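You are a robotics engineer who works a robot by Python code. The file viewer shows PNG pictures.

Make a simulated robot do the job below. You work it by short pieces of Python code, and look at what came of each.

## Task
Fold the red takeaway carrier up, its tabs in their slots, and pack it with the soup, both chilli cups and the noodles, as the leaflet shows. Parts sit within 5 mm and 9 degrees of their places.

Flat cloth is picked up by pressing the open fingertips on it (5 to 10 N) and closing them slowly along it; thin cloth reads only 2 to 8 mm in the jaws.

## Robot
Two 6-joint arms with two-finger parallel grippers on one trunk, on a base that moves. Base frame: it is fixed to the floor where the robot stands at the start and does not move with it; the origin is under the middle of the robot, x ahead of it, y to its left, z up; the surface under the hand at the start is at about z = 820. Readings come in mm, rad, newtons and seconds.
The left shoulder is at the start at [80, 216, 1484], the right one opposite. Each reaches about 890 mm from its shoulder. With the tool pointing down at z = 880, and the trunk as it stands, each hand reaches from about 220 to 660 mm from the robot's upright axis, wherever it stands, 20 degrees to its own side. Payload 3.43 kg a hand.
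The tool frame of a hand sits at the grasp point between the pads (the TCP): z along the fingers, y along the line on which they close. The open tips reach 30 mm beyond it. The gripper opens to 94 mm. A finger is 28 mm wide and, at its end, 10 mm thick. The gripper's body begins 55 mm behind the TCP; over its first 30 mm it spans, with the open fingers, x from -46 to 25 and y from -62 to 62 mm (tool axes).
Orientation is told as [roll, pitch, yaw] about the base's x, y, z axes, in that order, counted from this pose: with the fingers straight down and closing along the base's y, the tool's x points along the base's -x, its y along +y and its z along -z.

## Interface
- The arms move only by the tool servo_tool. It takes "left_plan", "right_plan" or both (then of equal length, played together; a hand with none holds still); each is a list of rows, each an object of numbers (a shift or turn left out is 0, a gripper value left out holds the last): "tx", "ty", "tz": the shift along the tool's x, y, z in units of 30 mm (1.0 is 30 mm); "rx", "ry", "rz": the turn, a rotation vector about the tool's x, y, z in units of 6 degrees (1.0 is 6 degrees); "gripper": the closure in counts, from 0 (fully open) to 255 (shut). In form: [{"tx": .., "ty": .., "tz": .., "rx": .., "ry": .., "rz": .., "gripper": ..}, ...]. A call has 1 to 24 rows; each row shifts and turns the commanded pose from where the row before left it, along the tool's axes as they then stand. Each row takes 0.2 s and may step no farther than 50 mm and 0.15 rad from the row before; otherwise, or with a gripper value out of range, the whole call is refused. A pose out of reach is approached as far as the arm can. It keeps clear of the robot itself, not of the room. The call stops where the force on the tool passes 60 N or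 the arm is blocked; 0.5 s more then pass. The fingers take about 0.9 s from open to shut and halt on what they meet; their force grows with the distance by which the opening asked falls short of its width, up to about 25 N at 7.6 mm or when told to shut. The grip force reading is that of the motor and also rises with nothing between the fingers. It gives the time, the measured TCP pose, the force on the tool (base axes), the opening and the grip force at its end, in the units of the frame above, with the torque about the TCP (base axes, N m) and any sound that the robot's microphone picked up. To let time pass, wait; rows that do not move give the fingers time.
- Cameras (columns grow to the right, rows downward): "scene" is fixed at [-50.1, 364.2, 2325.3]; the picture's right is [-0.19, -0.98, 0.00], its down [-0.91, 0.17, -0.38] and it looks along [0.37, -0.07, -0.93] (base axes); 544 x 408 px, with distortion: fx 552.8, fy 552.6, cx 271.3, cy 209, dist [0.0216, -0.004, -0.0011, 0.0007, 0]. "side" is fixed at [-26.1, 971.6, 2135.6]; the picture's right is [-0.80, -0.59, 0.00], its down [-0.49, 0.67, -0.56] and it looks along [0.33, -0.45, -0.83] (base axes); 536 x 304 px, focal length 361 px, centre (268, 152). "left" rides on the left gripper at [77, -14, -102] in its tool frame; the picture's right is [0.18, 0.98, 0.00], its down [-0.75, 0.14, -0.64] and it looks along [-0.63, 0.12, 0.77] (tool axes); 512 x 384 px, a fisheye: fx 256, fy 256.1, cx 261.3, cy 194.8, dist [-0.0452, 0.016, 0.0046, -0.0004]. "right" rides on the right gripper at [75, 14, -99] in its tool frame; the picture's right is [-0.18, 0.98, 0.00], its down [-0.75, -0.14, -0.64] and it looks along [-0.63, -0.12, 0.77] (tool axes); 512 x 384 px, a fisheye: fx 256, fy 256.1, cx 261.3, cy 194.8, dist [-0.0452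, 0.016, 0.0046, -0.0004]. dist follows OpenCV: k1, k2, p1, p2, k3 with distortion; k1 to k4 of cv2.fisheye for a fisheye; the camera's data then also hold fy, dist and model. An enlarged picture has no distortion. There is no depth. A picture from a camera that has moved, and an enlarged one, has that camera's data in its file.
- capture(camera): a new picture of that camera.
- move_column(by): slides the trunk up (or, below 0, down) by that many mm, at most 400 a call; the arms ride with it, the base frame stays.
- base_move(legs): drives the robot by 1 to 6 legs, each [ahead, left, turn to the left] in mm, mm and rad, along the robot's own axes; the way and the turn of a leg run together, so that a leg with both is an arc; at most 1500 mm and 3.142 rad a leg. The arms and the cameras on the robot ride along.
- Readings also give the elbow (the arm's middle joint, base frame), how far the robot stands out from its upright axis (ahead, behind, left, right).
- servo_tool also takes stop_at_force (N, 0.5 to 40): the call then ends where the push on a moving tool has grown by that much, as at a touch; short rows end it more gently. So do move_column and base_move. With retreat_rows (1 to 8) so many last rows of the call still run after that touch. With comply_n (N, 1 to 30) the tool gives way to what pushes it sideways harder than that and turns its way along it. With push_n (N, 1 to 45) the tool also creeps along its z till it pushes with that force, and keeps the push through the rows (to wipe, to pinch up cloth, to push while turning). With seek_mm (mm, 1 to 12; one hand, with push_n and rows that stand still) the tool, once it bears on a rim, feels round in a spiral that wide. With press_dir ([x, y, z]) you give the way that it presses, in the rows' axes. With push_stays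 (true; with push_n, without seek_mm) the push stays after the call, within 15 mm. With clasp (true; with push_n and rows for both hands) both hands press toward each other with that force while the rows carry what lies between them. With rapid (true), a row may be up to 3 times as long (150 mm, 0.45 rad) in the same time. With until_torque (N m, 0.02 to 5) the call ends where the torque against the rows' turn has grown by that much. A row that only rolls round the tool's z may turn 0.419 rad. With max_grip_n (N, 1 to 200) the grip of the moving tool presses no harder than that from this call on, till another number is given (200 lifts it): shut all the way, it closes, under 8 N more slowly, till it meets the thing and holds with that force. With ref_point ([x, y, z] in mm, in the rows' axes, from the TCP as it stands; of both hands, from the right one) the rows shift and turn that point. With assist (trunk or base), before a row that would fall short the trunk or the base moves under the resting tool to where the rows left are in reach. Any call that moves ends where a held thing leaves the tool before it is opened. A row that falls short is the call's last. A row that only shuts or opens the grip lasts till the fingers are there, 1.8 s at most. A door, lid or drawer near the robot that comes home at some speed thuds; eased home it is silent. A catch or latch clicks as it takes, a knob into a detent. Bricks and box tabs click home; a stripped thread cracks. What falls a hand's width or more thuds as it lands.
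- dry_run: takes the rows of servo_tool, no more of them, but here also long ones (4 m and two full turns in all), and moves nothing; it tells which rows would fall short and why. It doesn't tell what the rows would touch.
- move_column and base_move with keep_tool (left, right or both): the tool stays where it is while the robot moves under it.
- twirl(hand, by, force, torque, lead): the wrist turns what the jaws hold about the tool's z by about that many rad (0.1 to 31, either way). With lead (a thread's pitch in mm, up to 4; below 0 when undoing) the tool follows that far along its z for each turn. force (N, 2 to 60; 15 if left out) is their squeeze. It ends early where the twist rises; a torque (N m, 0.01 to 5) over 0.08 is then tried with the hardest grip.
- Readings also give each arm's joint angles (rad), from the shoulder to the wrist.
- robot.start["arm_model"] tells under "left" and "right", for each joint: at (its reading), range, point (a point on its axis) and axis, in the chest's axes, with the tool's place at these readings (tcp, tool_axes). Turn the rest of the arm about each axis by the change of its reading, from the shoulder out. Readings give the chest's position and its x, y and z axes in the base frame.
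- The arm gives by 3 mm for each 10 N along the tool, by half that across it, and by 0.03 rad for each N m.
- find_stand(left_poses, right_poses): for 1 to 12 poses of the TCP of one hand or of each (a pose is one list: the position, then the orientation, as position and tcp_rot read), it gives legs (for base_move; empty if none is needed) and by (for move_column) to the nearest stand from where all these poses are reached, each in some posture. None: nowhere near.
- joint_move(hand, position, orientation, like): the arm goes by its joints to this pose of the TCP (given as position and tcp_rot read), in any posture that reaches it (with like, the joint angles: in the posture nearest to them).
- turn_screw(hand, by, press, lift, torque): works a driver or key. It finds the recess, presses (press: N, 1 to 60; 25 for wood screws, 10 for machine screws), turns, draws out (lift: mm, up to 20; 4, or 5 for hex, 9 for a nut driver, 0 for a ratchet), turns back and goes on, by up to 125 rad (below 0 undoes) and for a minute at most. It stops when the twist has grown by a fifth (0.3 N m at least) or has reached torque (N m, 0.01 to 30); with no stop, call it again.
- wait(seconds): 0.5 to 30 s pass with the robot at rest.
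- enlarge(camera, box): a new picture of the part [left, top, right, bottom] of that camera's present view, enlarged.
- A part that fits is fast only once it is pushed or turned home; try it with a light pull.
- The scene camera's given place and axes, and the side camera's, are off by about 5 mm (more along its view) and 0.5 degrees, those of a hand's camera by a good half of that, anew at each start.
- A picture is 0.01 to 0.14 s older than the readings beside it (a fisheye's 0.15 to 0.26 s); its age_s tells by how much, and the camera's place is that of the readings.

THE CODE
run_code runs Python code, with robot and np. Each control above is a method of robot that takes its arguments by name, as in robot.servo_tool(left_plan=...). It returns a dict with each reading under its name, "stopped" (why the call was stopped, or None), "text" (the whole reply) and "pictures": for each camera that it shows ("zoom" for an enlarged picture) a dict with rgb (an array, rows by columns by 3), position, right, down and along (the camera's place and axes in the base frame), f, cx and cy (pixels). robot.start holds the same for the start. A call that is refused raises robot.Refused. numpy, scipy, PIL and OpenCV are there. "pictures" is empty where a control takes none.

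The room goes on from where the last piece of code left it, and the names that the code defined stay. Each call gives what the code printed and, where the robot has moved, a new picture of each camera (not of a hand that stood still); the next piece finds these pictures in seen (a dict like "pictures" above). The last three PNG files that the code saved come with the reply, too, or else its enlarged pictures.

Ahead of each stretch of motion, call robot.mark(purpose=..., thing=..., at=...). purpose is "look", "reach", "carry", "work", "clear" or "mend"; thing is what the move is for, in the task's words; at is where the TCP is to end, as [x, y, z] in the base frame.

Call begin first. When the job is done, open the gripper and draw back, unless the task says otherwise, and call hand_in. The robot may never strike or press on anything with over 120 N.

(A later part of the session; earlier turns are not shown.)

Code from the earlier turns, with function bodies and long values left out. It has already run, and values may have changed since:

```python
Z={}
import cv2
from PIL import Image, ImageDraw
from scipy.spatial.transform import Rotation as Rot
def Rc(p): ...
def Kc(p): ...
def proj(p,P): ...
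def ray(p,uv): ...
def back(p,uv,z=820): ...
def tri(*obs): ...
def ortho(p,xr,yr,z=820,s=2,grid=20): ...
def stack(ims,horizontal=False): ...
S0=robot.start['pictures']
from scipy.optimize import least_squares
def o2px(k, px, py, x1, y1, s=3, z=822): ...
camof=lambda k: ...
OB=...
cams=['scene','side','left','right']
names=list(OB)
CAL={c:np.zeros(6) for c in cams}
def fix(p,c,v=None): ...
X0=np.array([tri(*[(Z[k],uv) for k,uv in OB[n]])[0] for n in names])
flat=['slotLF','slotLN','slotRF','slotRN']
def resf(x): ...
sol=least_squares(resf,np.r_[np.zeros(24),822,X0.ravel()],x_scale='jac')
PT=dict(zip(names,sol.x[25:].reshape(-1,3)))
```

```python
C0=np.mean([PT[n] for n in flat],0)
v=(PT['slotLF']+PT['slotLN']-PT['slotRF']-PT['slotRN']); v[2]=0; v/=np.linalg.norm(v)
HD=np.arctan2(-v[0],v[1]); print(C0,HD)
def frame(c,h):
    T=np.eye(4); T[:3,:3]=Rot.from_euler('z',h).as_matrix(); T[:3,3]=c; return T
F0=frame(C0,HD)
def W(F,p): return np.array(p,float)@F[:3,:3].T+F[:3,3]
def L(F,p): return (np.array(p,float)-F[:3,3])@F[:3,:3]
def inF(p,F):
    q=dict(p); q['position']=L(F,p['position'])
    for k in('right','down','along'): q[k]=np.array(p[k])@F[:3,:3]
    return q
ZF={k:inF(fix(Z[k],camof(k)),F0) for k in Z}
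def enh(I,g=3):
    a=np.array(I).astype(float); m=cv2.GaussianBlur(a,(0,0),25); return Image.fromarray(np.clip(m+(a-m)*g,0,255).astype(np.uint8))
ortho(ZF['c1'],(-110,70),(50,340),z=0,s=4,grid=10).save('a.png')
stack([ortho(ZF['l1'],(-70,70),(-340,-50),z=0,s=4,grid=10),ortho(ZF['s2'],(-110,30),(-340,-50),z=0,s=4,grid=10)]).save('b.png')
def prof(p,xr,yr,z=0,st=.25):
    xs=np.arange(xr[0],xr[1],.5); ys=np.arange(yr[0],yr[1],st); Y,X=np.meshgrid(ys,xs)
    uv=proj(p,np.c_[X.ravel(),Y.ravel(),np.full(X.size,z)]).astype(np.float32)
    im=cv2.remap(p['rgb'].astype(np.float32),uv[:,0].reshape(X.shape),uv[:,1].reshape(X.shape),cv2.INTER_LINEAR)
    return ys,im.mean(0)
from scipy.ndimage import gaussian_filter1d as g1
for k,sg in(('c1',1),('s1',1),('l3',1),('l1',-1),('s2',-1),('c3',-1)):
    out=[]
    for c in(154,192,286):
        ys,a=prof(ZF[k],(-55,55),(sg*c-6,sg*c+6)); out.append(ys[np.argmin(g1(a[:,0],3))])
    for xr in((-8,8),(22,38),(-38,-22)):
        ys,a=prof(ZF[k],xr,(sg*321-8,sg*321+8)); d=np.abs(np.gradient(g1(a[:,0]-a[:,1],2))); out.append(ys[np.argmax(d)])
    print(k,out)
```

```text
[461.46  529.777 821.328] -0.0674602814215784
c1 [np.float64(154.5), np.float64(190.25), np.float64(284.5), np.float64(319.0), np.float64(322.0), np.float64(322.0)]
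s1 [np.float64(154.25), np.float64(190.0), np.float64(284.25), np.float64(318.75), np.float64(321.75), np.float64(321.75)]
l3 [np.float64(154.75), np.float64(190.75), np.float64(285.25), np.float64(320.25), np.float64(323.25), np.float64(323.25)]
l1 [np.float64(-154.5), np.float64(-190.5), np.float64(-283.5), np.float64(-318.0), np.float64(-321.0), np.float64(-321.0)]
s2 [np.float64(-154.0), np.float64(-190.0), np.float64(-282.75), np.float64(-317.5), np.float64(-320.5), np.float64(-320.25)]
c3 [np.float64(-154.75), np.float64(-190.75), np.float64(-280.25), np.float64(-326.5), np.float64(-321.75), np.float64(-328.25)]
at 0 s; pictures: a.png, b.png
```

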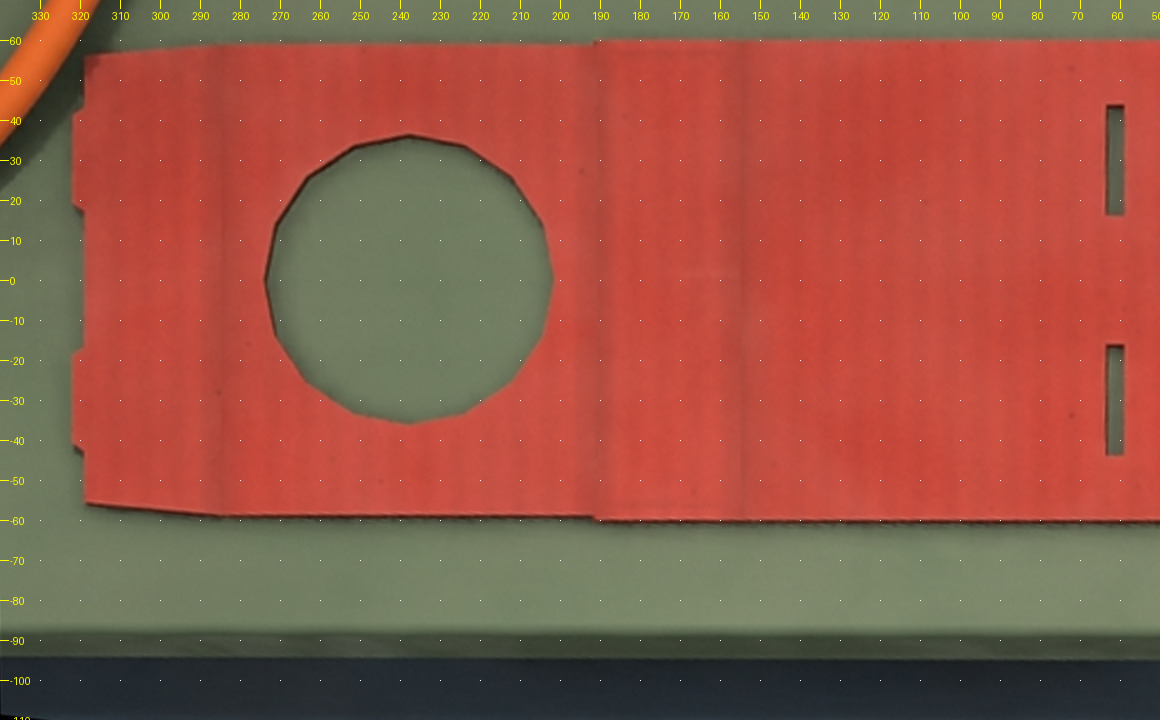

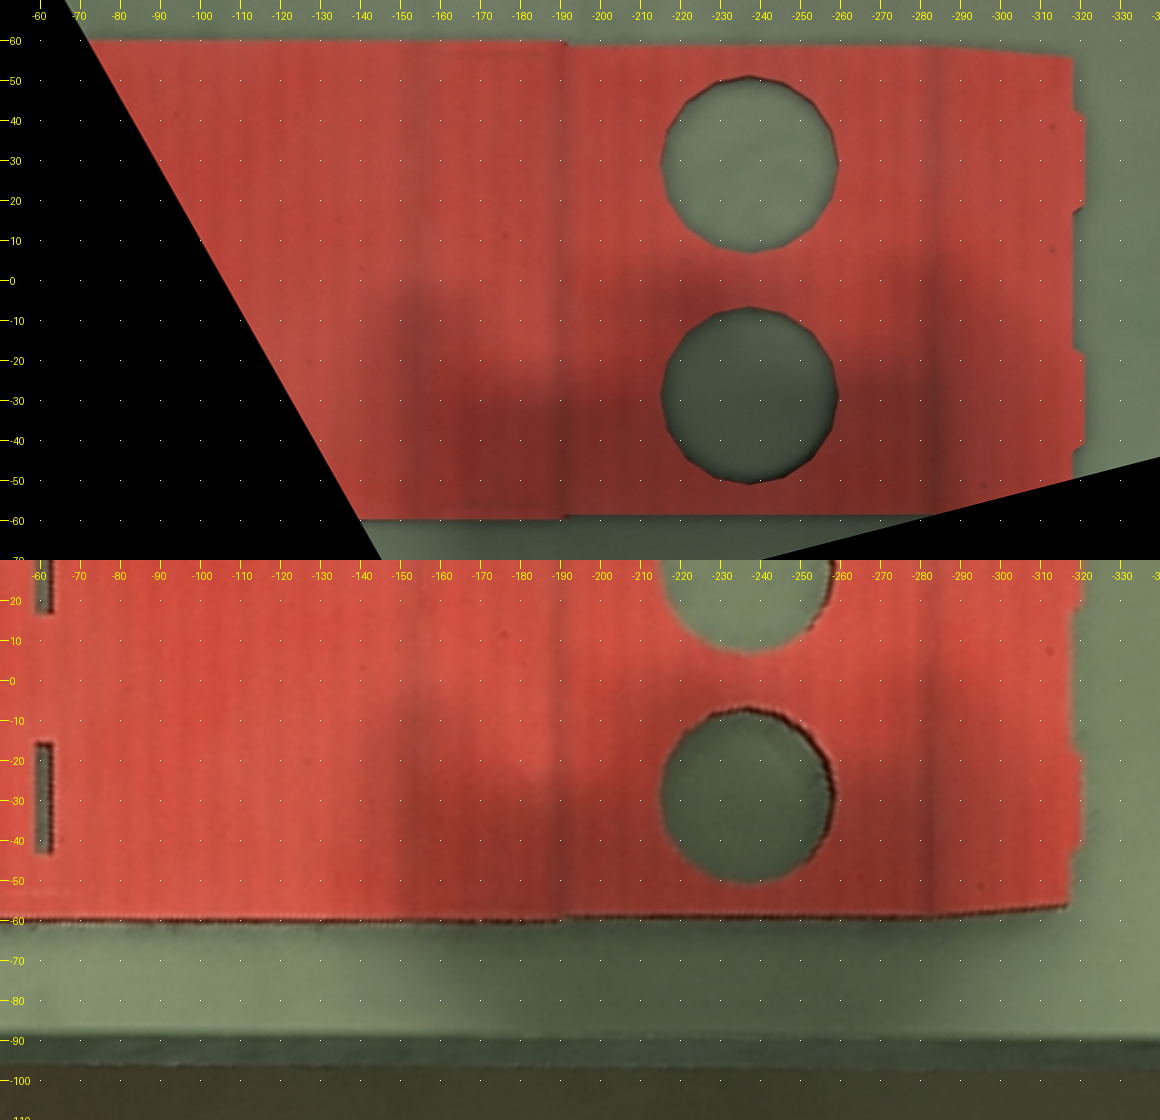

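```python
AM=robot.start['arm_model']
def fk(h,q,pts=False):
    m=AM[h]; R=np.eye(3); t=np.zeros(3); P=[]
    for i in range(7):
        p=np.array(m['point'][i]); P.append(R@p+t)
        if i==2: continue
        Ri=Rot.from_rotvec(np.array(m['axis'][i])*(q[i]-m['at'][i])).as_matrix()
        t=t+R@(p-Ri@p); R=R@Ri
    T=np.eye(4); T[:3,:3]=R@np.array(m['tool_axes']).T; T[:3,3]=R@np.array(m['tcp'])+t
    return (T,np.array(P)) if pts else T
idx=[0,1,3,4,5,6]
def ik(h,T,q0):
    q=np.array(q0,float)
    def e(q):
        A=fk(h,q); return np.r_[(T[:3,3]-A[:3,3])/300,Rot.from_matrix(T[:3,:3]@A[:3,:3].T).as_rotvec()]
    for it in range(40):
        e0=e(q)
        if np.linalg.norm(e0)<1e-4: break
        J=np.array([(e0-e(q+1e-5*np.eye(7)[i]))/1e-5 for i in idx]).T
        d=np.linalg.solve(J.T@J+1e-5*np.eye(6),J.T@e0); d*=min(1,.3/np.abs(d).max()); q[idx]+=d
    return q,np.linalg.norm(e(q))
def margin(h,q): return min(min(q[i]-AM[h]['range'][i][0],AM[h]['range'][i][1]-q[i]) for i in idx)
RD=np.diag([-1.,1,-1])
def pose(p,rpy=(0,0,0)):
    T=np.eye(4); T[:3,:3]=Rot.from_euler('xyz',rpy).as_matrix()@RD; T[:3,3]=p; return T
def rpy(T): return Rot.from_matrix(T[:3,:3]@RD).as_euler('xyz')
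def dv(sg,a): a=np.radians(a); return np.array([0,sg*np.cos(a),np.sin(a)])
GRIP_U=-57.5+15-30
def flap_pose(sg,P3,th,g=17.8,u=GRIP_U):
    T=np.eye(4); x=-dv(sg,th); z=np.array([1.,0,0]); T[:3,:3]=np.c_[x,np.cross(z,x),z]
    T[:3,3]=np.array(P3)+g*dv(sg,th)+[u,0,0]; return T
def P3of(sg,a1,a2): return np.array([0,sg*154.5,-1.5])+36*dv(sg,a1)+93.5*dv(sg,a1+a2)
def chain(sg,a1,a2,a3,**k): return flap_pose(sg,P3of(sg,a1,a2),a1+a2+a3,**k)
F1=F0@frame([-48,0,0],0)
inv=np.linalg.inv
for D,h in((600,150),(640,150),(640,200)):
    CH=F0@frame([-D,0,1484-h-C0[2]],0)
    print('D',D,'h',h)
    q=np.array([0.3,0,0,1.0,0.3,0.7,1.2])
    for a in[(0,0,0),(45,10,0),(90,10,0),(90,45,45),(90,70,90),(90,90,90)]:
        q,er=ik('left',inv(CH)@F1@chain(1,*a),q); print(a,q.round(2),round(er,4),round(margin('left',q),2))
    for F in(F0,F1):
        q,er=ik('right',inv(CH)@F@pose([0,-60,30]),AM['right']['at']); print('hold',q.round(2),round(er,4),round(margin('right',q),2))
```

```text
D 600 h 150
(0, 0, 0) [ 0.42 -0.28  0.    1.46 -0.86  0.57  2.34] 0.0 0.66
(45, 10, 0) [ 0.14 -0.43  0.    1.95 -1.23  0.15  1.84] 0.0 0.61
(90, 10, 0) [-0.39 -0.4   0.    2.02 -1.45 -0.39  1.26] 0.0 0.54
(90, 45, 45) [-0.64 -0.3   0.    1.81 -1.65 -0.64  0.1 ] 0.0 0.75
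(90, 70, 90) [-0.67 -0.25  0.    1.61 -1.83 -0.7  -0.89] 0.0 0.9
(90, 90, 90) [-0.67 -0.22  0.    1.47 -1.95 -0.73 -1.08] 0.0 0.92
hold [-0.29  0.56  0.    1.16  0.   -1.72  0.29] 0.0 0.29
hold [-0.32  0.41  0.    1.39  0.   -1.81  0.32] 0.0 0.2
D 640 h 150
(0, 0, 0) [ 0.35 -0.19  0.    1.38 -0.78  0.51  2.29] 0.0 0.72
(45, 10, 0) [ 0.12 -0.32  0.    1.88 -1.43  0.12  2.04] 0.0 0.69
(90, 10, 0) [-0.33 -0.3   0.    1.95 -1.34 -0.34  1.15] 0.0 0.62
(90, 45, 45) [-0.55 -0.21  0.    1.74 -1.64 -0.55  0.08] 0.0 0.83
(90, 70, 90) [-0.58 -0.16  0.    1.53 -1.86 -0.61 -0.87] 0.0001 0.99
(90, 90, 90) [-0.58 -0.13  0.    1.39 -2.   -0.65 -1.04] 0.0 0.86
hold [-0.27  0.7   0.    0.9   0.   -1.61  0.27] 0.0001 0.4
hold [-0.29  0.53  0.    1.2   0.   -1.73  0.29] 0.0 0.27
D 640 h 200
(0, 0, 0) [ 0.35 -0.25  0.    1.6  -1.05  0.41  2.58] 0.0 0.42
(45, 10, 0) [ 0.12 -0.33  0.    2.04 -2.42  0.18  3.04] 0.0 -0.04
(90, 10, 0) [-0.33 -0.29  0.    2.1  -4.11  0.4   3.89] 0.0 -1.25
(90, 45, 45) [-0.55 -0.22  0.    1.91 -4.53  0.56  2.93] 0.0 -1.67
(90, 70, 90) [-0.58 -0.2   0.    1.72 -4.78  0.59  2.  ] 0.0 -1.91
(90, 90, 90) [-0.58 -0.18  0.    1.6  -4.93  0.6   1.83] 0.0 -2.07
hold [-0.27  0.7   0.    1.06  0.   -1.76  0.27] 0.0 0.24
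hold [-0.29  0.55  0.    1.33  0.   -1.88  0.29] 0.0 0.13
at 0 s; pictures: none, as the robot has not moved
```

```python
def keypath(keys,n=6):
    keys=np.array(keys,float); out=[keys[0]]
    for a,b in zip(keys[:-1],keys[1:]):
        out+= [a+(b-a)*t for t in np.linspace(0,1,n+1)[1:]]
    return out
KP=keypath([(0,0,0),(15,12,3),(88,12,5),(90,45,60),(90,75,90),(90,90,90)],4)
for D in(600,660,720):
  for h in(250,300,350,400):
    CH=F0@frame([-D,0,1484-h-C0[2]],0)
    q=np.array([0.35,-.3,0,1.9,1.2,-0.5,0.3]); Q=[]
    for a in KP:
        q,er=ik('left',inv(CH)@F1@chain(1,*a),q); Q.append(q.copy())
    Q=np.array(Q)
    s=f"D{D} h{h} minq6 {np.abs(Q[:,5]).min():.2f} margin {min(margin('left',q) for q in Q):.2f} q5 {Q[:,4].min():.2f}..{Q[:,4].max():.2f} q7 {Q[:,6].min():.2f}..{Q[:,6].max():.2f} q4max {Q[:,3].max():.2f} elbow {fk('left',Q[-1],True)[1][3].round()}"
    for F in(F0,F1):
        q,er=ik('right',inv(CH)@F@pose([0,-60,30]),AM['right']['at']); s+=f" hold q4 {q[3]:.2f} q6 {q[5]:.2f} e{er:.2f}"
    print(s)
```

```text
D600 h250 minq6 0.30 margin 0.22 q5 -1.58..1.76 q7 -1.56..0.51 q4max 2.34 elbow [  26.  258. -358.] hold q4 1.38 q6 -2.00 e0.00 hold q4 1.60 q6 -2.09 e0.00
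D600 h300 minq6 0.42 margin 0.09 q5 -1.38..1.42 q7 -1.81..0.34 q4max 2.47 elbow [  24.  260. -357.] hold q4 1.45 q6 -2.12 e0.00 hold q4 1.66 q6 -2.22 e0.00
D600 h350 minq6 0.47 margin -0.02 q5 -1.20..1.10 q7 -2.05..0.51 q4max 2.59 elbow [  29.  256. -358.] hold q4 1.50 q6 -2.23 e0.00 hold q4 1.71 q6 -2.34 e0.00
D600 h400 minq6 0.56 margin -0.12 q5 -1.04..0.86 q7 -2.27..0.80 q4max 2.68 elbow [  41.  247. -361.] hold q4 1.52 q6 -2.34 e0.00 hold q4 1.73 q6 -2.45 e0.00
D660 h250 minq6 0.31 margin 0.35 q5 -1.55..1.72 q7 -1.60..0.37 q4max 2.21 elbow [  63.  226. -364.] hold q4 1.04 q6 -1.84 e0.00 hold q4 1.32 q6 -1.97 e0.00
D660 h300 minq6 0.34 margin 0.23 q5 -1.30..1.27 q7 -1.89..0.34 q4max 2.33 elbow [  62.  227. -364.] hold q4 1.13 q6 -1.97 e0.00 hold q4 1.40 q6 -2.09 e0.00
D660 h350 minq6 0.42 margin 0.13 q5 -1.08..0.92 q7 -2.15..0.70 q4max 2.43 elbow [  67.  223. -364.] hold q4 1.18 q6 -2.08 e0.00 hold q4 1.44 q6 -2.21 e0.00
D660 h400 minq6 0.53 margin 0.05 q5 -0.91..0.68 q7 -2.38..0.96 q4max 2.51 elbow [  81.  215. -364.] hold q4 1.21 q6 -2.17 e0.00 hold q4 1.47 q6 -2.31 e0.00
D720 h250 minq6 0.26 margin 0.51 q5 -1.55..1.72 q7 -1.60..0.31 q4max 2.06 elbow [ 109.  201. -363.] hold q4 0.34 q6 -1.49 e0.00 hold q4 0.96 q6 -1.80 e0.00
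D720 h300 minq6 0.29 margin 0.40 q5 -1.24..1.17 q7 -1.94..0.44 q4max 2.17 elbow [ 108.  202. -363.] hold q4 0.60 q6 -1.70 e0.00 hold q4 1.05 q6 -1.93 e0.00
D720 h350 minq6 0.38 margin 0.31 q5 -1.00..0.79 q7 -2.22..0.81 q4max 2.26 elbow [ 114.  199. -362.] hold q4 0.71 q6 -1.83 e0.00 hold q4 1.11 q6 -2.04 e0.00
D720 h400 minq6 0.50 margin 0.24 q5 -0.81..0.58 q7 -2.44..1.05 q4max 2.33 elbow [ 127.  193. -360.] hold q4 0.75 q6 -1.93 e0.00 hold q4 1.14 q6 -2.13 e0.00
at 0 s; pictures: none, as the robot has not moved
```

```python
LAST=dict(robot.start)
def upd(r,show=True,hands=('left','right')):
    global LAST
    LAST.update({k:v for k,v in r.items()})
    if show:
        print('t',r.get('time'),'stopped:',r['stopped'])
        for h in hands:
            if h+'_position' in r:
                print(' ',h,'F0pos',L(F0,r[h+'_position']).round(1),'rot',r[h+'_tcp_rot'],'F',r[h+'_ft_force'],'M',r[h+'_wrist_torque'],'gap',r[h+'_finger_gap'],'gf',r[h+'_gripper_force'],'q',r[h+'_joint angles'])
        known=set(robot.start.keys())
        for k in r:
            if k not in known: print('  *',k,r[k])
    return r
def cur(h): return pose(LAST[h+'_position'],LAST[h+'_tcp_rot'])
def chest():
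    T=np.eye(4); T[:3,:3]=np.array(LAST['chest axes']).T; T[:3,3]=LAST['chest position']; return T
def leg_to(xy,hd):
    x,y,h=LAST['robot x, y, heading']; dh=hd-h
    d=np.array([xy[0]-x,xy[1]-y]); a=-(h+dh/2); c,s=np.cos(a),np.sin(a)
    return [float(c*d[0]-s*d[1]),float(s*d[0]+c*d[1]),float(dh)]
tgt=W(F0,[-700,0,0]); leg=leg_to(tgt,HD); print(leg)
robot.mark(purpose="reach",thing="red takeaway carrier",at=[float(a) for a in W(F0,[-88,-184,235])])
r=upd(robot.base_move(legs=[leg])); print(r['text'])
```

```text
[-258.2522769602292, 568.7387144995059, -0.06546028142157839]
t 4.7 stopped: None
  left F0pos [-206.5  331.5  211.6] rot [0.0, 0.001, -0.062] F [0.1, -0.7, 0.4] M [0.02, -0.03, 0.02] gap 94.1 gf 0.0 q [0.239, 0.25, 0.0, 1.742, 0.0, -1.991, -0.239]
  right F0pos [ -89.8 -168.5  234.8] rot [0.002, 0.001, -0.063] F [0.0, 0.4, 0.3] M [-0.04, 0.0, -0.01] gap 94.1 gf 0.2 q [-0.059, 0.546, 0.0, 1.36, 0.0, -1.904, 0.059]
time: 4.7
left_position: [277.8, 874.4, 1032.9]
left_tcp_rot: [0.0, 0.001, -0.062]
left_ft_force: [0.1, -0.7, 0.4]
left_wrist_torque: [0.02, -0.03, 0.02]
left_finger_gap: 94.1
left_gripper_force: 0.0
left_joint angles: [0.239, 0.25, 0.0, 1.742, 0.0, -1.991, -0.239]
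left_elbow: [-21.9, 822.6, 1141.2]
right_position: [360.5, 367.7, 1056.1]
right_tcp_rot: [0.002, 0.001, -0.063]
right_ft_force: [0.0, 0.4, 0.3]
right_wrist_torque: [-0.04, 0.0, -0.01]
right_finger_gap: 94.1
right_gripper_force: 0.2
right_joint angles: [-0.059, 0.546, 0.0, 1.36, 0.0, -1.904, 0.059]
right_elbow: [45.6, 370.9, 1192.7]
trunk travel left (down, up): [-815.0, 25.0]
robot x, y, heading: [-240.6, 587.3, -0.063]
stands out: [658.0, 353.0, 379.0, 345.0]
chest position: [-239.3, 588.2, 1483.6]
chest axes: [[0.9981, -0.062, -0.0007], [0.062, 0.9981, 0.0008], [0.0006, -0.0008, 1.0]]
at 5 s; pictures: scene, right, left, side
```

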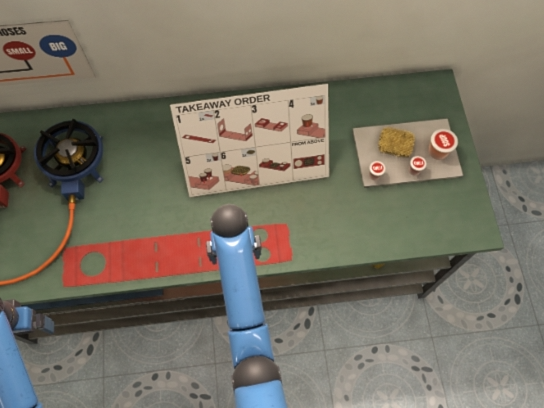

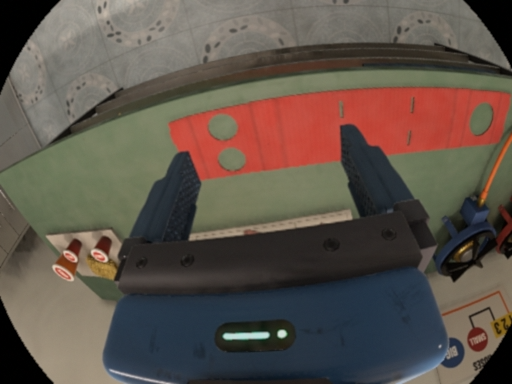

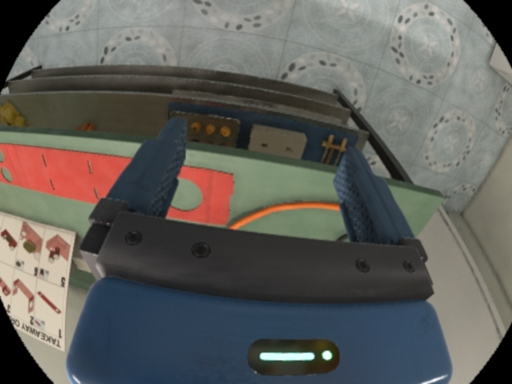

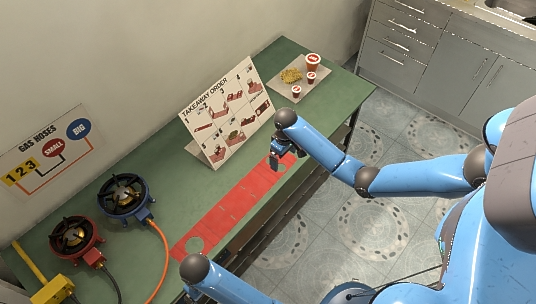

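```python
Z['cL']=robot.enlarge(camera="scene", box=[180,130,300,200])['pictures']['zoom']
Z['cf2']=robot.enlarge(camera="scene", box=[362,116,466,186])['pictures']['zoom']
Z['sf2']=robot.enlarge(camera="side", box=[255,48,345,105])['pictures']['zoom']
Z['r1']=robot.enlarge(camera="right", box=[160,60,360,200])['pictures']['zoom']
Z['r2']=robot.enlarge(camera="right", box=[325,60,510,170])['pictures']['zoom']
Z['l5']=robot.enlarge(camera="left", box=[20,120,130,220])['pictures']['zoom']
Z['l6']=robot.enlarge(camera="left", box=[150,120,260,235])['pictures']['zoom']
Z['rf2']=robot.enlarge(camera="right", box=[40,220,125,295])['pictures']['zoom']
im=lambda k:Image.fromarray(Z[k]['rgb'])
stack([im('cL'),im('cf2')],True).save('a.png')
stack([im('r1'),im('r2'),im('rf2')],True).save('b.png')
stack([im('l5'),im('l6')],True).save('c.png')
```

```text
at 5 s; pictures: a.png, b.png, c.png
```

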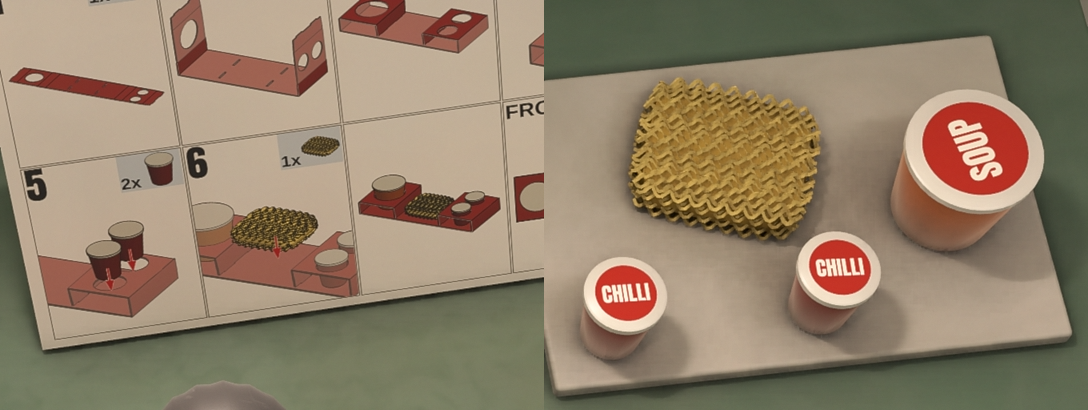

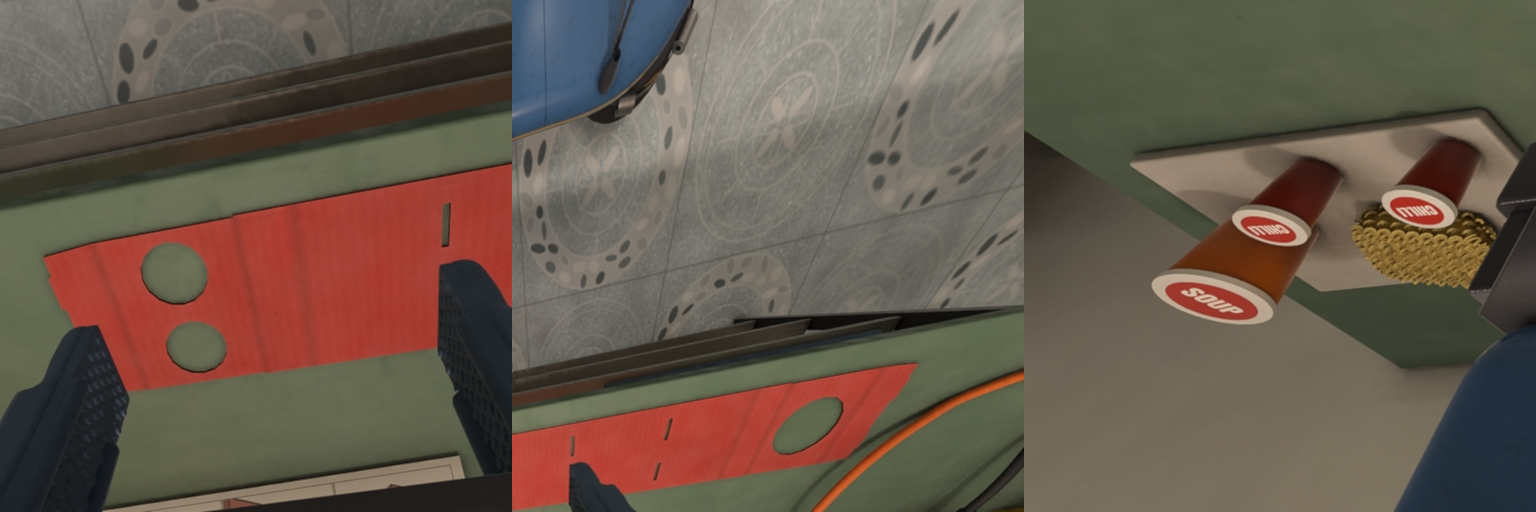

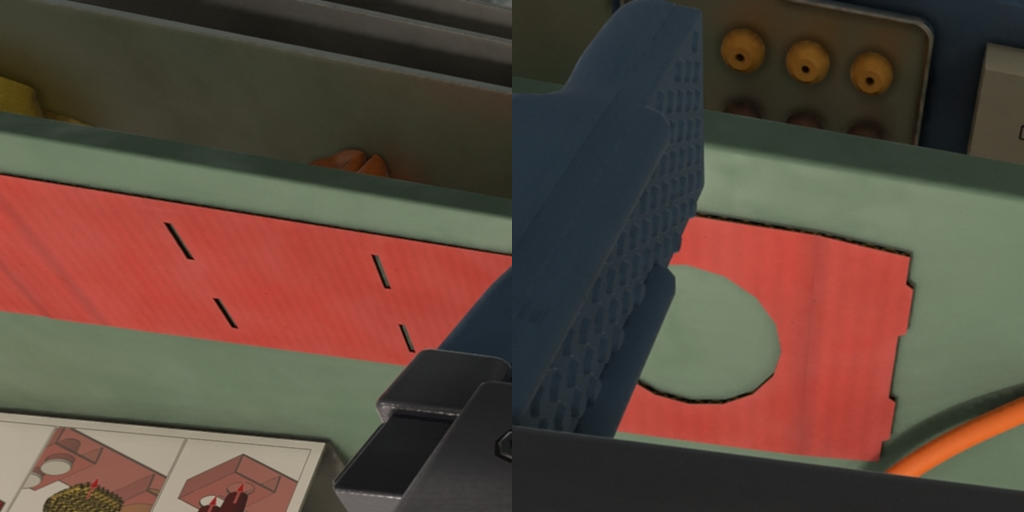

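```python
OB['slotRN']+=[('r1',(446.2,225)),('r2',(572.5-512,446)),('l5',(178.5,240.5))]
OB['slotRF']+=[('l5',(225,312.5))]
OB['slotLN']+=[('r2',(668.5-512,429.5)),('l5',(381,271.5))]
OB['slotLF']+=[('r2',(657.5-512,471)),('l5',(406.5,337.7))]
OB['cLN']+=[('r2',(917-512,364.5)),('l6',(911-512,256))]
OB['cLF']+=[('l6',(881.5-512,462))]
OB['trayNL']+=[('cf2',(556-544,391)),('rf2',(1479-1024,110))]
OB['trayNR']+=[('cf2',(1072-544,336)),('rf2',(1131-1024,160))]
OB['trayFR']=[('cf2',(990-544,36)),('rf2',(1321-1024,291))]
OB['chA']+=[('cf2',(625.5-544,293.5)),('rf2',(1419-1024,209.5))]
OB['chB']+=[('cf2',(839.5-544,267.5)),('rf2',(1271-1024,228.5))]
OB['soup']+=[('cf2',(975-544,149)),('rf2',(1213-1024,298))]
def runBA(zprior=(822,3)):
    global names,PT,sol
    names=list(OB); X0=np.array([tri(*[(Z[k],uv) for k,uv in OB[n]])[0] for n in names])
    def f(x):
        r=resf(x); r[24]=(x[24]-zprior[0])/zprior[1]; return r
    sol=least_squares(f,np.r_[np.zeros(24),822,X0.ravel()],x_scale='jac')
    for i,c in enumerate(cams): CAL[c]=sol.x[6*i:6*i+6]; print(c,CAL[c][:3],np.degrees(CAL[c][3:]))
    print(sol.x[24],sol.cost)
    PT=dict(zip(names,sol.x[25:].reshape(-1,3)))
    for n in names: print(n,PT[n].round(1),L(F0,PT[n]).round(1))
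runBA()
```

```text
scene [2.159 0.302 5.997] [ 0.074 -0.164 -0.023]
side [-1.058 -0.582 -5.842] [ 0.126  0.325 -0.058]
left [-0.235  1.599  4.821] [0.036 0.198 0.139]
right [-0.426 -0.76  -8.077] [-0.048  0.054 -0.042]
818.6602983918531 20.23262370054529
slotLF [497.  588.6 818.7] [31.5 61.1 -2.7]
slotLN [437.3 592.7 818.7] [-28.3  61.1  -2.7]
slotRF [488.7 466.2 818.7] [ 31.4 -61.6  -2.7]
slotRN [428.7 470.2 818.7] [-28.7 -61.6  -2.7]
cLN [429.4 851.7 819. ] [-53.7 319.   -2.3]
cLF [540.6 844.1 819.7] [ 57.8 318.9  -1.7]
cRF [495.8 207.  819.9] [  56.  -319.7   -1.5]
hRN [417.4 293.5 818.6] [ -28.  -238.7   -2.7]
hRF [475.4 289.5 818.5] [  30.1 -238.8   -2.8]
hL [479.5 767.4 818.6] [  2.  238.3  -2.7]
trayNL [565.8 -40.8 821.3] [ 142.5 -562.3   -0.1]
trayFL [762.6 -55.6 826.1] [ 339.9 -563.7    4.8]
trayNR [ 545.  -339.1  822.6] [ 141.9 -861.3    1.3]
chA [592.2 -77.8 880. ] [ 171.4 -597.4   58.7]
chB [ 586.7 -198.9  878.5] [ 174.1 -718.6   57.2]
soup [ 635.5 -288.6  895.1] [ 228.8 -804.8   73.8]
leafBR [617.9  54.5 822.2] [ 188.1 -463.7    0.8]
leafTR [ 765.    49.5 1083.3] [ 335.2 -458.8  262. ]
leafTL [ 779.7  468.3 1084.1] [321.6 -39.9 262.8]
leafBL [630.9 473.2 821. ] [172.9 -45.   -0.3]
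trayFR [ 741.7 -351.9  825.8] [ 339.  -860.7    4.5]
at 5 s; pictures: none, as the robot has not moved
```

```python
from scipy.spatial.transform import Slerp
def mkrows(T0,Ts,grip=None):
    rows=[]; A=T0
    for i,B in enumerate(Ts):
        D=inv(A)@B; t=D[:3,3]/30; r=np.degrees(Rot.from_matrix(D[:3,:3]).as_rotvec())/6
        row=dict(zip(('tx','ty','tz','rx','ry','rz'),[round(float(a),5) for a in np.r_[t,r]]))
        g=grip[i] if isinstance(grip,(list,tuple,np.ndarray)) else grip
        if g is not None: row['gripper']=int(round(g))
        rows.append(row); A=B
    return rows
def lerp(A,B,t):
    T=np.eye(4); T[:3,3]=A[:3,3]+(B[:3,3]-A[:3,3])*t
    T[:3,:3]=A[:3,:3]@Rot.from_rotvec(Rot.from_matrix(A[:3,:3].T@B[:3,:3]).as_rotvec()*t).as_matrix(); return T
def ease(n,r=0.3):
    if n==1: return np.array([1.])
    t=(np.arange(n)+.5)/n; w=np.minimum(1,np.minimum(t,1-t)/r); return np.cumsum(w)/w.sum()
def line(A,B,n,r=0.3): return [lerp(A,B,t) for t in ease(n,r)]
def gcount(gap): return float(np.clip(255*(1-gap/94.1),0,255))
def stepsz(rows): return max(30*np.linalg.norm([r.get(k,0) for k in('tx','ty','tz')]) for r in rows),max(np.radians(6)*np.linalg.norm([r.get(k,0) for k in('rx','ry','rz')]) for r in rows)
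def check(h,Ts,CH=None,q=None,every=3):
    CH=chest() if CH is None else CH; q=np.array(LAST[h+'_joint angles']) if q is None else q; dq=0; mm=9
    for i,T in enumerate(Ts):
        q2,e=ik(h,inv(CH)@T,q); dq=max(dq,np.abs(q2-q).max()); q=q2; mm=min(mm,margin(h,q))
        if (every and i%every==0) or i==len(Ts)-1 or e>1e-3: print('  ',i,L(F0,T[:3,3]).round(),q.round(2),round(e,4))
    print('  max dq',round(dq,2),'margin',round(mm,2)); return q
def jline(h,B,n,qg=None,r=.3):
    CH=chest(); A=cur(h); qa,_=ik(h,inv(CH)@A,LAST[h+'_joint angles']); qb,e=ik(h,inv(CH)@B,qa if qg is None else qg); assert e<1e-3
    Ts=[CH@fk(h,qa+(qb-qa)*t) for t in ease(n,r)]; Ts[-1]=B; return Ts
def at(T): return [round(float(a),1) for a in T[:3,3]]
def tr(p): return frame(p,0)
TL=F1@tr([-35,0,380])@chain(1,0,0,0)
TR=F0@pose([-45,-100,110],(0,-0.35,0))
PL=jline('left',TL,20,np.array([.27,-.05,0,2.1,.6,-.5,1.0]),r=.2); PR=line(cur('right'),TR,20)
ql=check('left',PL); qr=check('right',PR)
rl=mkrows(cur('left'),PL,gcount(30)); rr=mkrows(cur('right'),PR); print(stepsz(rl),stepsz(rr))
print(robot.dry_run(left_plan=rl,right_plan=rr)['text'])
CH2=tr([0,0,-380])@chest()
check('right',[TR,F0@pose([-5,-85,31],(0,-.35,0)),F1@pose([-5,-85,31],(0,-.35,0))],CH2,qr,1)
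check('left',[F1@chain(1,*a) for a in KP],CH2,ql,2)
```

```text
0 [-205.  331.  211.] [ 0.24  0.25  0.    1.74  0.01 -1.98 -0.23] 0.0001
   3 [-185.  321.  207.] [ 0.24  0.2   0.    1.79  0.08 -1.8  -0.09] 0.0
   6 [-156.  305.  218.] [ 0.25  0.11  0.    1.86  0.21 -1.51  0.13] 0.0
   9 [-136.  291.  247.] [ 0.25  0.03  0.    1.94  0.34 -1.22  0.36] 0.0
   12 [-130.  286.  291.] [ 0.26 -0.06  0.    2.01  0.46 -0.93  0.58] 0.0
   15 [-140.  291.  343.] [ 0.27 -0.14  0.    2.08  0.59 -0.64  0.8 ] 0.0
   18 [-154.  301.  376.] [ 0.27 -0.2   0.    2.13  0.66 -0.46  0.94] 0.0
   19 [-155.  302.  378.] [ 0.27 -0.2   0.    2.13  0.67 -0.45  0.95] 0.0001
  max dq 0.1 margin 0.03
   0 [ -90. -168.  234.] [-0.06  0.55  0.    1.35  0.   -1.89  0.06] 0.0001
   3 [ -86. -162.  223.] [-0.07  0.54  0.    1.33 -0.   -1.84  0.07] 0.0
   6 [ -77. -149.  199.] [-0.1   0.51  0.    1.29 -0.01 -1.71  0.1 ] 0.0
   9 [ -67. -134.  172.] [-0.13  0.49  0.    1.23 -0.02 -1.56  0.13] 0.0
   12 [ -58. -120.  146.] [-0.16  0.48  0.    1.16 -0.04 -1.4   0.16] 0.0
   15 [ -49. -107.  122.] [-0.18  0.48  0.    1.07 -0.06 -1.24  0.2 ] 0.0
   18 [ -45. -100.  111.] [-0.2   0.49  0.    1.02 -0.07 -1.17  0.22] 0.0001
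   19 [ -45. -100.  110.] [-0.2   0.49  0.    1.02 -0.08 -1.16  0.22] 0.0
  max dq 0.06 margin 0.11
(np.float64(18.76369405767425), np.float64(0.14543675460053854)) (np.float64(10.659460219448263), np.float64(0.02507445462771953))
every row is in reach
   0 [ -45. -100.  110.] [-0.2   0.85  0.    1.64 -0.08 -2.15  0.14] 0.0
   1 [ -5. -85.  31.] [-0.21  0.8   0.    1.43 -0.08 -1.89  0.18] 0.0
   2 [-53. -85.  31.] [-0.23  0.7   0.    1.65 -0.09 -2.    0.18] 0.0001
  max dq 0.99 margin -0.14
   0 [-120.  302.   -1.] [ 0.24 -0.1   0.    2.05  0.6  -0.44  1.01] 0.0
   2 [-120.  298.   30.] [ 0.23 -0.08  0.    2.12  0.48 -0.52  0.88] 0.0
   4 [-120.  288.   59.] [ 0.19 -0.05  0.    2.19  0.36 -0.6   0.75] 0.0
   6 [-120.  225.  127.] [-0.01  0.05  0.    2.34 -0.01 -0.81  0.4 ] 0.0
   8 [-120.  135.  144.] [-0.3   0.12  0.    2.32 -0.39 -0.9  -0.01] 0.0001
   10 [-120.   97.  126.] [-0.42  0.11  0.    2.25 -0.55 -0.87 -0.67] 0.0
   12 [-120.   71.   96.] [-0.49  0.09  0.    2.17 -0.69 -0.81 -1.31] 0.0
   14 [-120.   61.   69.] [-0.51  0.06  0.    2.1  -0.79 -0.76 -1.73] 0.0
   16 [-120.   60.   42.] [-0.52  0.03  0.    2.05 -0.86 -0.7  -2.15] 0.0
   18 [-120.   59.   29.] [-0.52  0.01  0.    2.02 -0.9  -0.67 -2.23] 0.0
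   20 [-120.   61.   17.] [-0.51  0.    0.    1.99 -0.93 -0.65 -2.32] 0.0
  max dq 0.33 margin 0.22
at 5 s; pictures: scene, side
```

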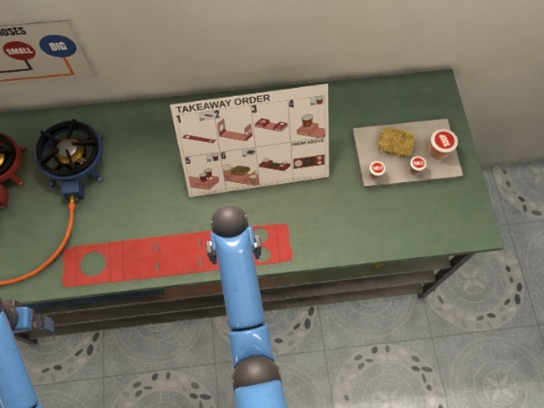

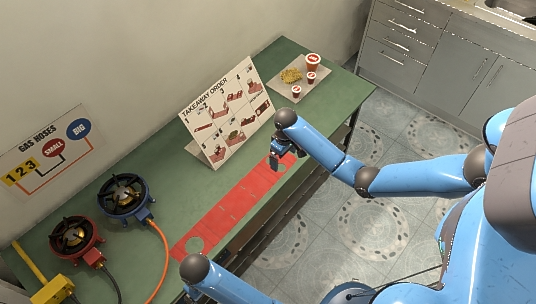

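```python
HH=360
TL=F1@tr([-35,0,HH])@chain(1,0,0,0)
TR=F0@pose([-12,-85,62],(0,-0.52,0))
PL=jline('left',TL,21,np.array([.27,-.05,0,2.1,.6,-.5,1.0]),r=.2); PR=line(cur('right'),TR,21)
ql=check('left',PL,every=0); qr=check('right',PR,every=0)
rl=mkrows(cur('left'),PL,gcount(24)); rr=mkrows(cur('right'),PR); print(stepsz(rl),stepsz(rr))
CH2=tr([0,0,-HH])@chest()
q=check('right',[TR,F0@pose([-5,-85,31],(0,-.52,0)),F1@pose([-5,-85,31],(0,-.52,0))],CH2,qr,1)
txt=robot.dry_run(left_plan=rl,right_plan=rr)['text']; print(txt)
if txt.startswith('every') and margin('right',q)>0.1:
    robot.mark(purpose="reach",thing="red takeaway carrier",at=at(TR))
    r=upd(robot.servo_tool(left_plan=rl,right_plan=rr))
    if r['stopped'] is None:
        r=upd(robot.move_column(by=-HH,keep_tool='right')); print(r['chest position'])
```

```text
20 [-155.  302.  358.] [ 0.27 -0.21  0.    2.08  0.76 -0.4   0.85] 0.0001
  max dq 0.09 margin 0.03
   20 [-12. -85.  62.] [-0.22  0.61  0.    0.6  -0.18 -0.71  0.33] 0.0001
  max dq 0.09 margin 0.11
(np.float64(16.916910318967822), np.float64(0.13939500972873153)) (np.float64(14.072926083796505), np.float64(0.03540943556137133))
   0 [-12. -85.  62.] [-0.22  0.71  0.    1.61 -0.12 -1.81  0.17] 0.0001
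   1 [ -5. -85.  31.] [-0.22  0.68  0.    1.56 -0.11 -1.72  0.18] 0.0
   2 [-53. -85.  31.] [-0.24  0.57  0.    1.76 -0.13 -1.82  0.19] 0.0
  max dq 1.1 margin 0.19
every row is in reach
t 9.2 stopped: None
  left F0pos [-156.5  303.7  359.4] rot [-1.567, -0.001, 1.503] F [-1.3, -0.3, -0.2] M [0.0, 0.02, -0.01] gap 24.0 gf 0.0 q [0.274, -0.216, 0.0, 2.089, 0.764, -0.408, 0.848]
  right F0pos [-12.6 -84.6  61.5] rot [-0.002, -0.517, -0.064] F [-0.4, -0.2, -0.3] M [0.0, 0.02, 0.01] gap 94.1 gf 0.1 q [-0.225, 0.597, 0.0, 0.628, -0.175, -0.73, 0.328]
  * left joints allow a turn about the tool's z of [3.84, -2.094]
  * right joints allow a turn about the tool's z of [2.618, -3.316]
t 15.1 stopped: None
  left F0pos [-156.5  304.3    0.5] rot [-1.567, -0.003, 1.503] F [0.4, 0.3, -0.3] M [0.02, 0.04, -0.03] gap 24.0 gf 0.0 q [0.272, -0.218, 0.0, 2.091, 0.761, -0.408, 0.848]
  right F0pos [-12.5 -84.6  61.8] rot [-0.004, -0.518, -0.064] F [0.5, 0.5, 1.0] M [-0.01, -0.02, 0.01] gap 94.1 gf 0.2 q [-0.225, 0.707, 0.0, 1.618, -0.119, -1.815, 0.169]
[-239.0, 590.2, 1124.3]
at 15 s; pictures: scene, right, left, side
```

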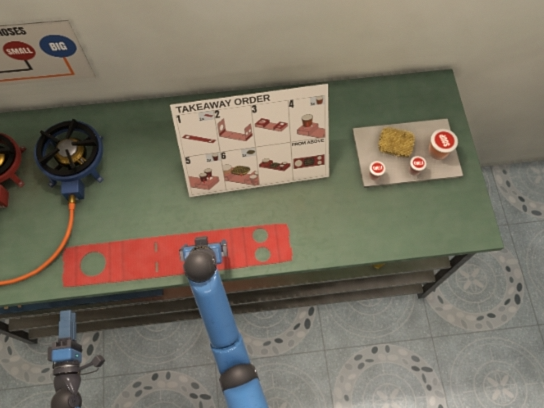

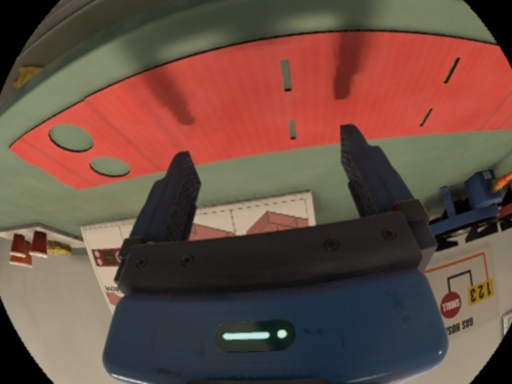

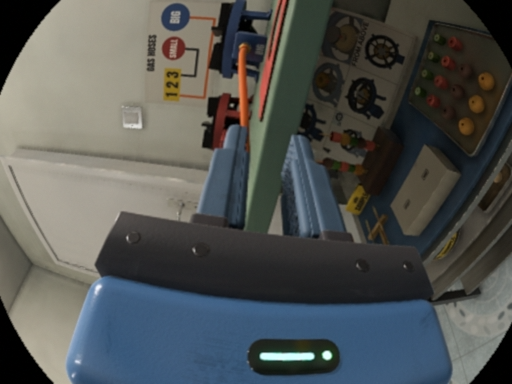

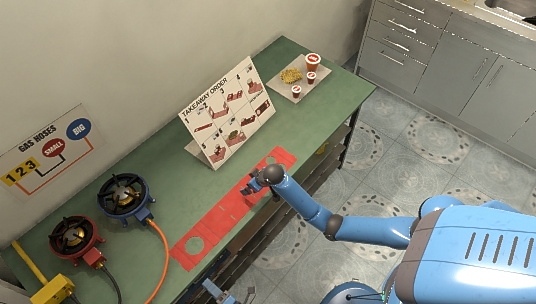

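```python
Z['r3']=robot.enlarge(camera="right", box=[235,40,365,170])['pictures']['zoom']
Z['r4']=robot.enlarge(camera="right", box=[400,45,480,135])['pictures']['zoom']
Z['r5']=robot.enlarge(camera="right", box=[5,95,200,215])['pictures']['zoom']
Z['l7']=robot.enlarge(camera="left", box=[205,20,335,170])['pictures']['zoom']
TP={'r3':cur('right'),'l7':cur('left')}
stack([im('r3'),im('r4')],True).save('a.png'); stack([im('r5'),im('l7')],True).save('b.png')
T1=F0@pose([-6,-85,24],(0,-.52,0))
robot.mark(purpose="reach",thing="red takeaway carrier",at=at(F0@pose([-6,-85,31])))
A=cur('right'); Tm=F0@pose([-6,-85,38],(0,-.52,0))
r=upd(robot.servo_tool(right_plan=mkrows(A,line(A,Tm,5,.01)+line(Tm,T1,8,.01)),stop_at_force=4))
```

```text
t 17.7 stopped: stopped in row 11 (right hand): the force on the tool changed by as much as was asked; the commanded pose now lies on the row's line, as far along as the tool got
  left F0pos [-157.   303.2   -1. ] rot [-1.567, -0.003, 1.503] F [-0.1, -0.2, 0.0] M [-0.01, 0.01, -0.03] gap 24.0 gf 0.0 q [0.272, -0.216, 0.0, 2.087, 0.764, -0.407, 0.845]
  right F0pos [ -6.1 -84.5  34.6] rot [0.001, -0.523, -0.067] F [-0.4, 0.9, 1.5] M [-0.02, -0.03, 0.01] gap 94.1 gf 0.1 q [-0.22, 0.674, 0.0, 1.571, -0.113, -1.733, 0.176]
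  * right joints allow a turn about the tool's z of [2.793, -3.142]
  * stopped in row 11 (right hand) the force on the tool changed by as much as was asked; the commanded pose now lies on the row's line, as far along as the tool got
at 18 s; pictures: scene, right, side, a.png, b.png
```

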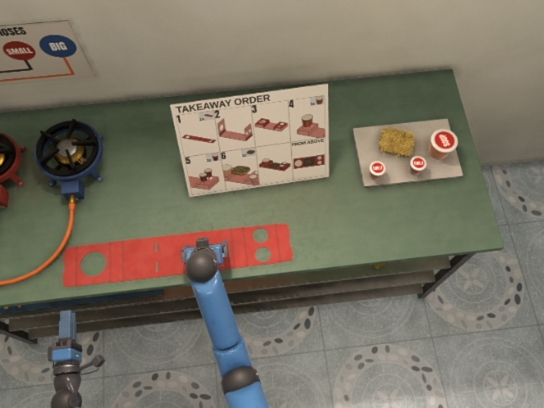

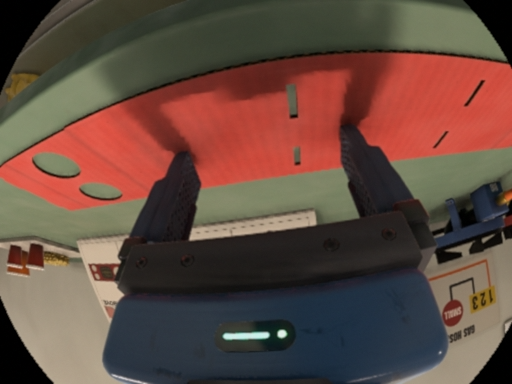

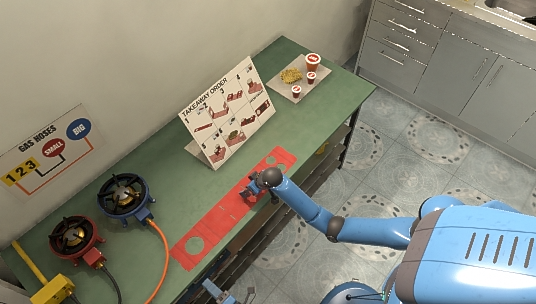

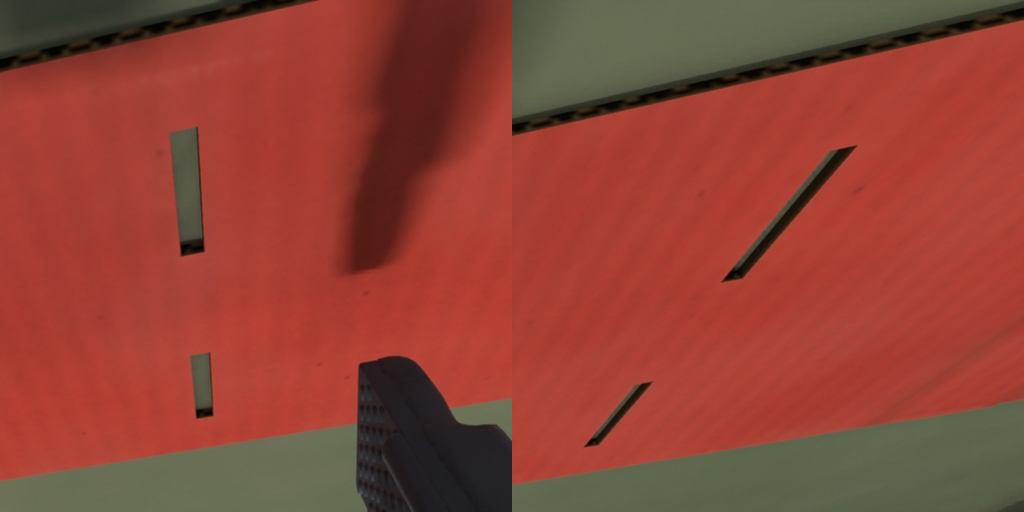

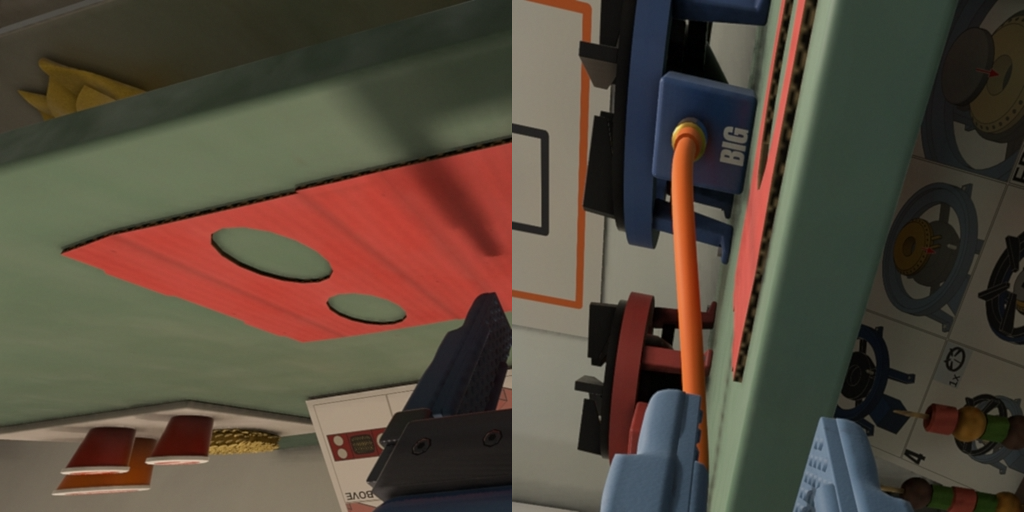

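```python
A=F0@pose([-6,-85,34.5],(0,-.52,0)); B=F1@pose([-6,-85,34.5],(0,-.52,0))
pd=[float(a) for a in A[:3,:3].T@[0,0,-1]]
robot.mark(purpose="work",thing="red takeaway carrier",at=at(B))
r=upd(robot.servo_tool(right_plan=mkrows(A,line(A,B,9)),push_n=8,press_dir=pd,push_stays=True))
```

```text
t 19.8 stopped: None
  left F0pos [-157.1  303.    -0.8] rot [-1.567, -0.003, 1.503] F [0.1, -0.2, 0.0] M [0.02, -0.01, 0.01] gap 24.0 gf 0.1 q [0.272, -0.216, 0.0, 2.087, 0.764, -0.407, 0.845]
  right F0pos [-53.3 -85.7  35.5] rot [0.001, -0.534, -0.069] F [3.5, 0.2, 6.1] M [-0.05, -0.11, 0.01] gap 94.1 gf 0.1 q [-0.243, 0.564, 0.0, 1.778, -0.129, -1.82, 0.183]
  * right_still pressing with 8
  * right joints allow a turn about the tool's z of [2.793, -3.142]
at 20 s; pictures: scene, right, side
```

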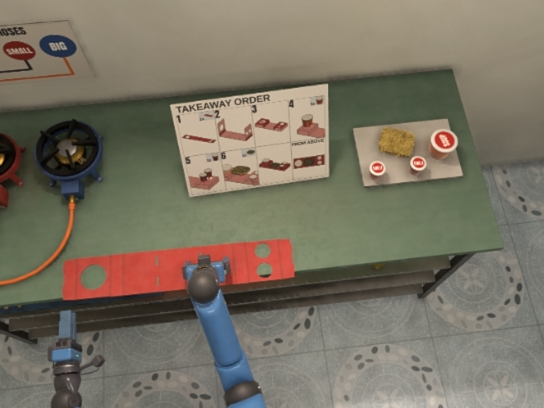

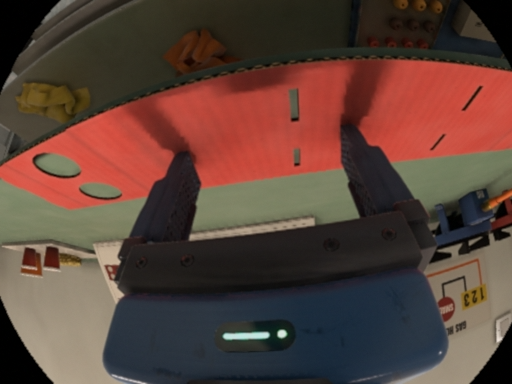

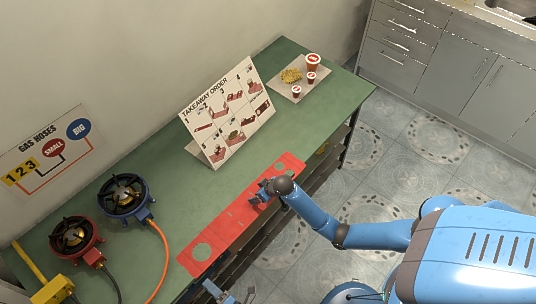

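```python
def shot(key,box):
    c=camof(key); Z[key]=robot.enlarge(camera=c,box=[int(b) for b in box])['pictures']['zoom']
    if c in('left','right'): TP[key]=cur(c)
    return im(key)
shot('c4',[40,250,160,340]); shot('c5',[135,235,305,305]); shot('s4',[165,230,265,303])
shot('l8',[205,60,325,180]); shot('l9',[185,115,345,245]); shot('r6',[245,65,375,185]); shot('r7',[415,65,505,160])
stack([im('c4'),im('s4')],True).resize((1620,615),Image.BICUBIC).save('a.png'); stack([im('l8'),im('l9')],True).resize((1536,768),Image.BICUBIC).save('b.png'); stack([im('r6'),im('r7')],True).save('c.png')
print(L(TP['l8'],Z['l8']['position']),L(TP['r6'],Z['r6']['position']))
```

```text
[  76.701  -13.045 -101.384] [ 76.709  14.317 -98.668]
at 20 s; pictures: a.png, b.png, c.png
```

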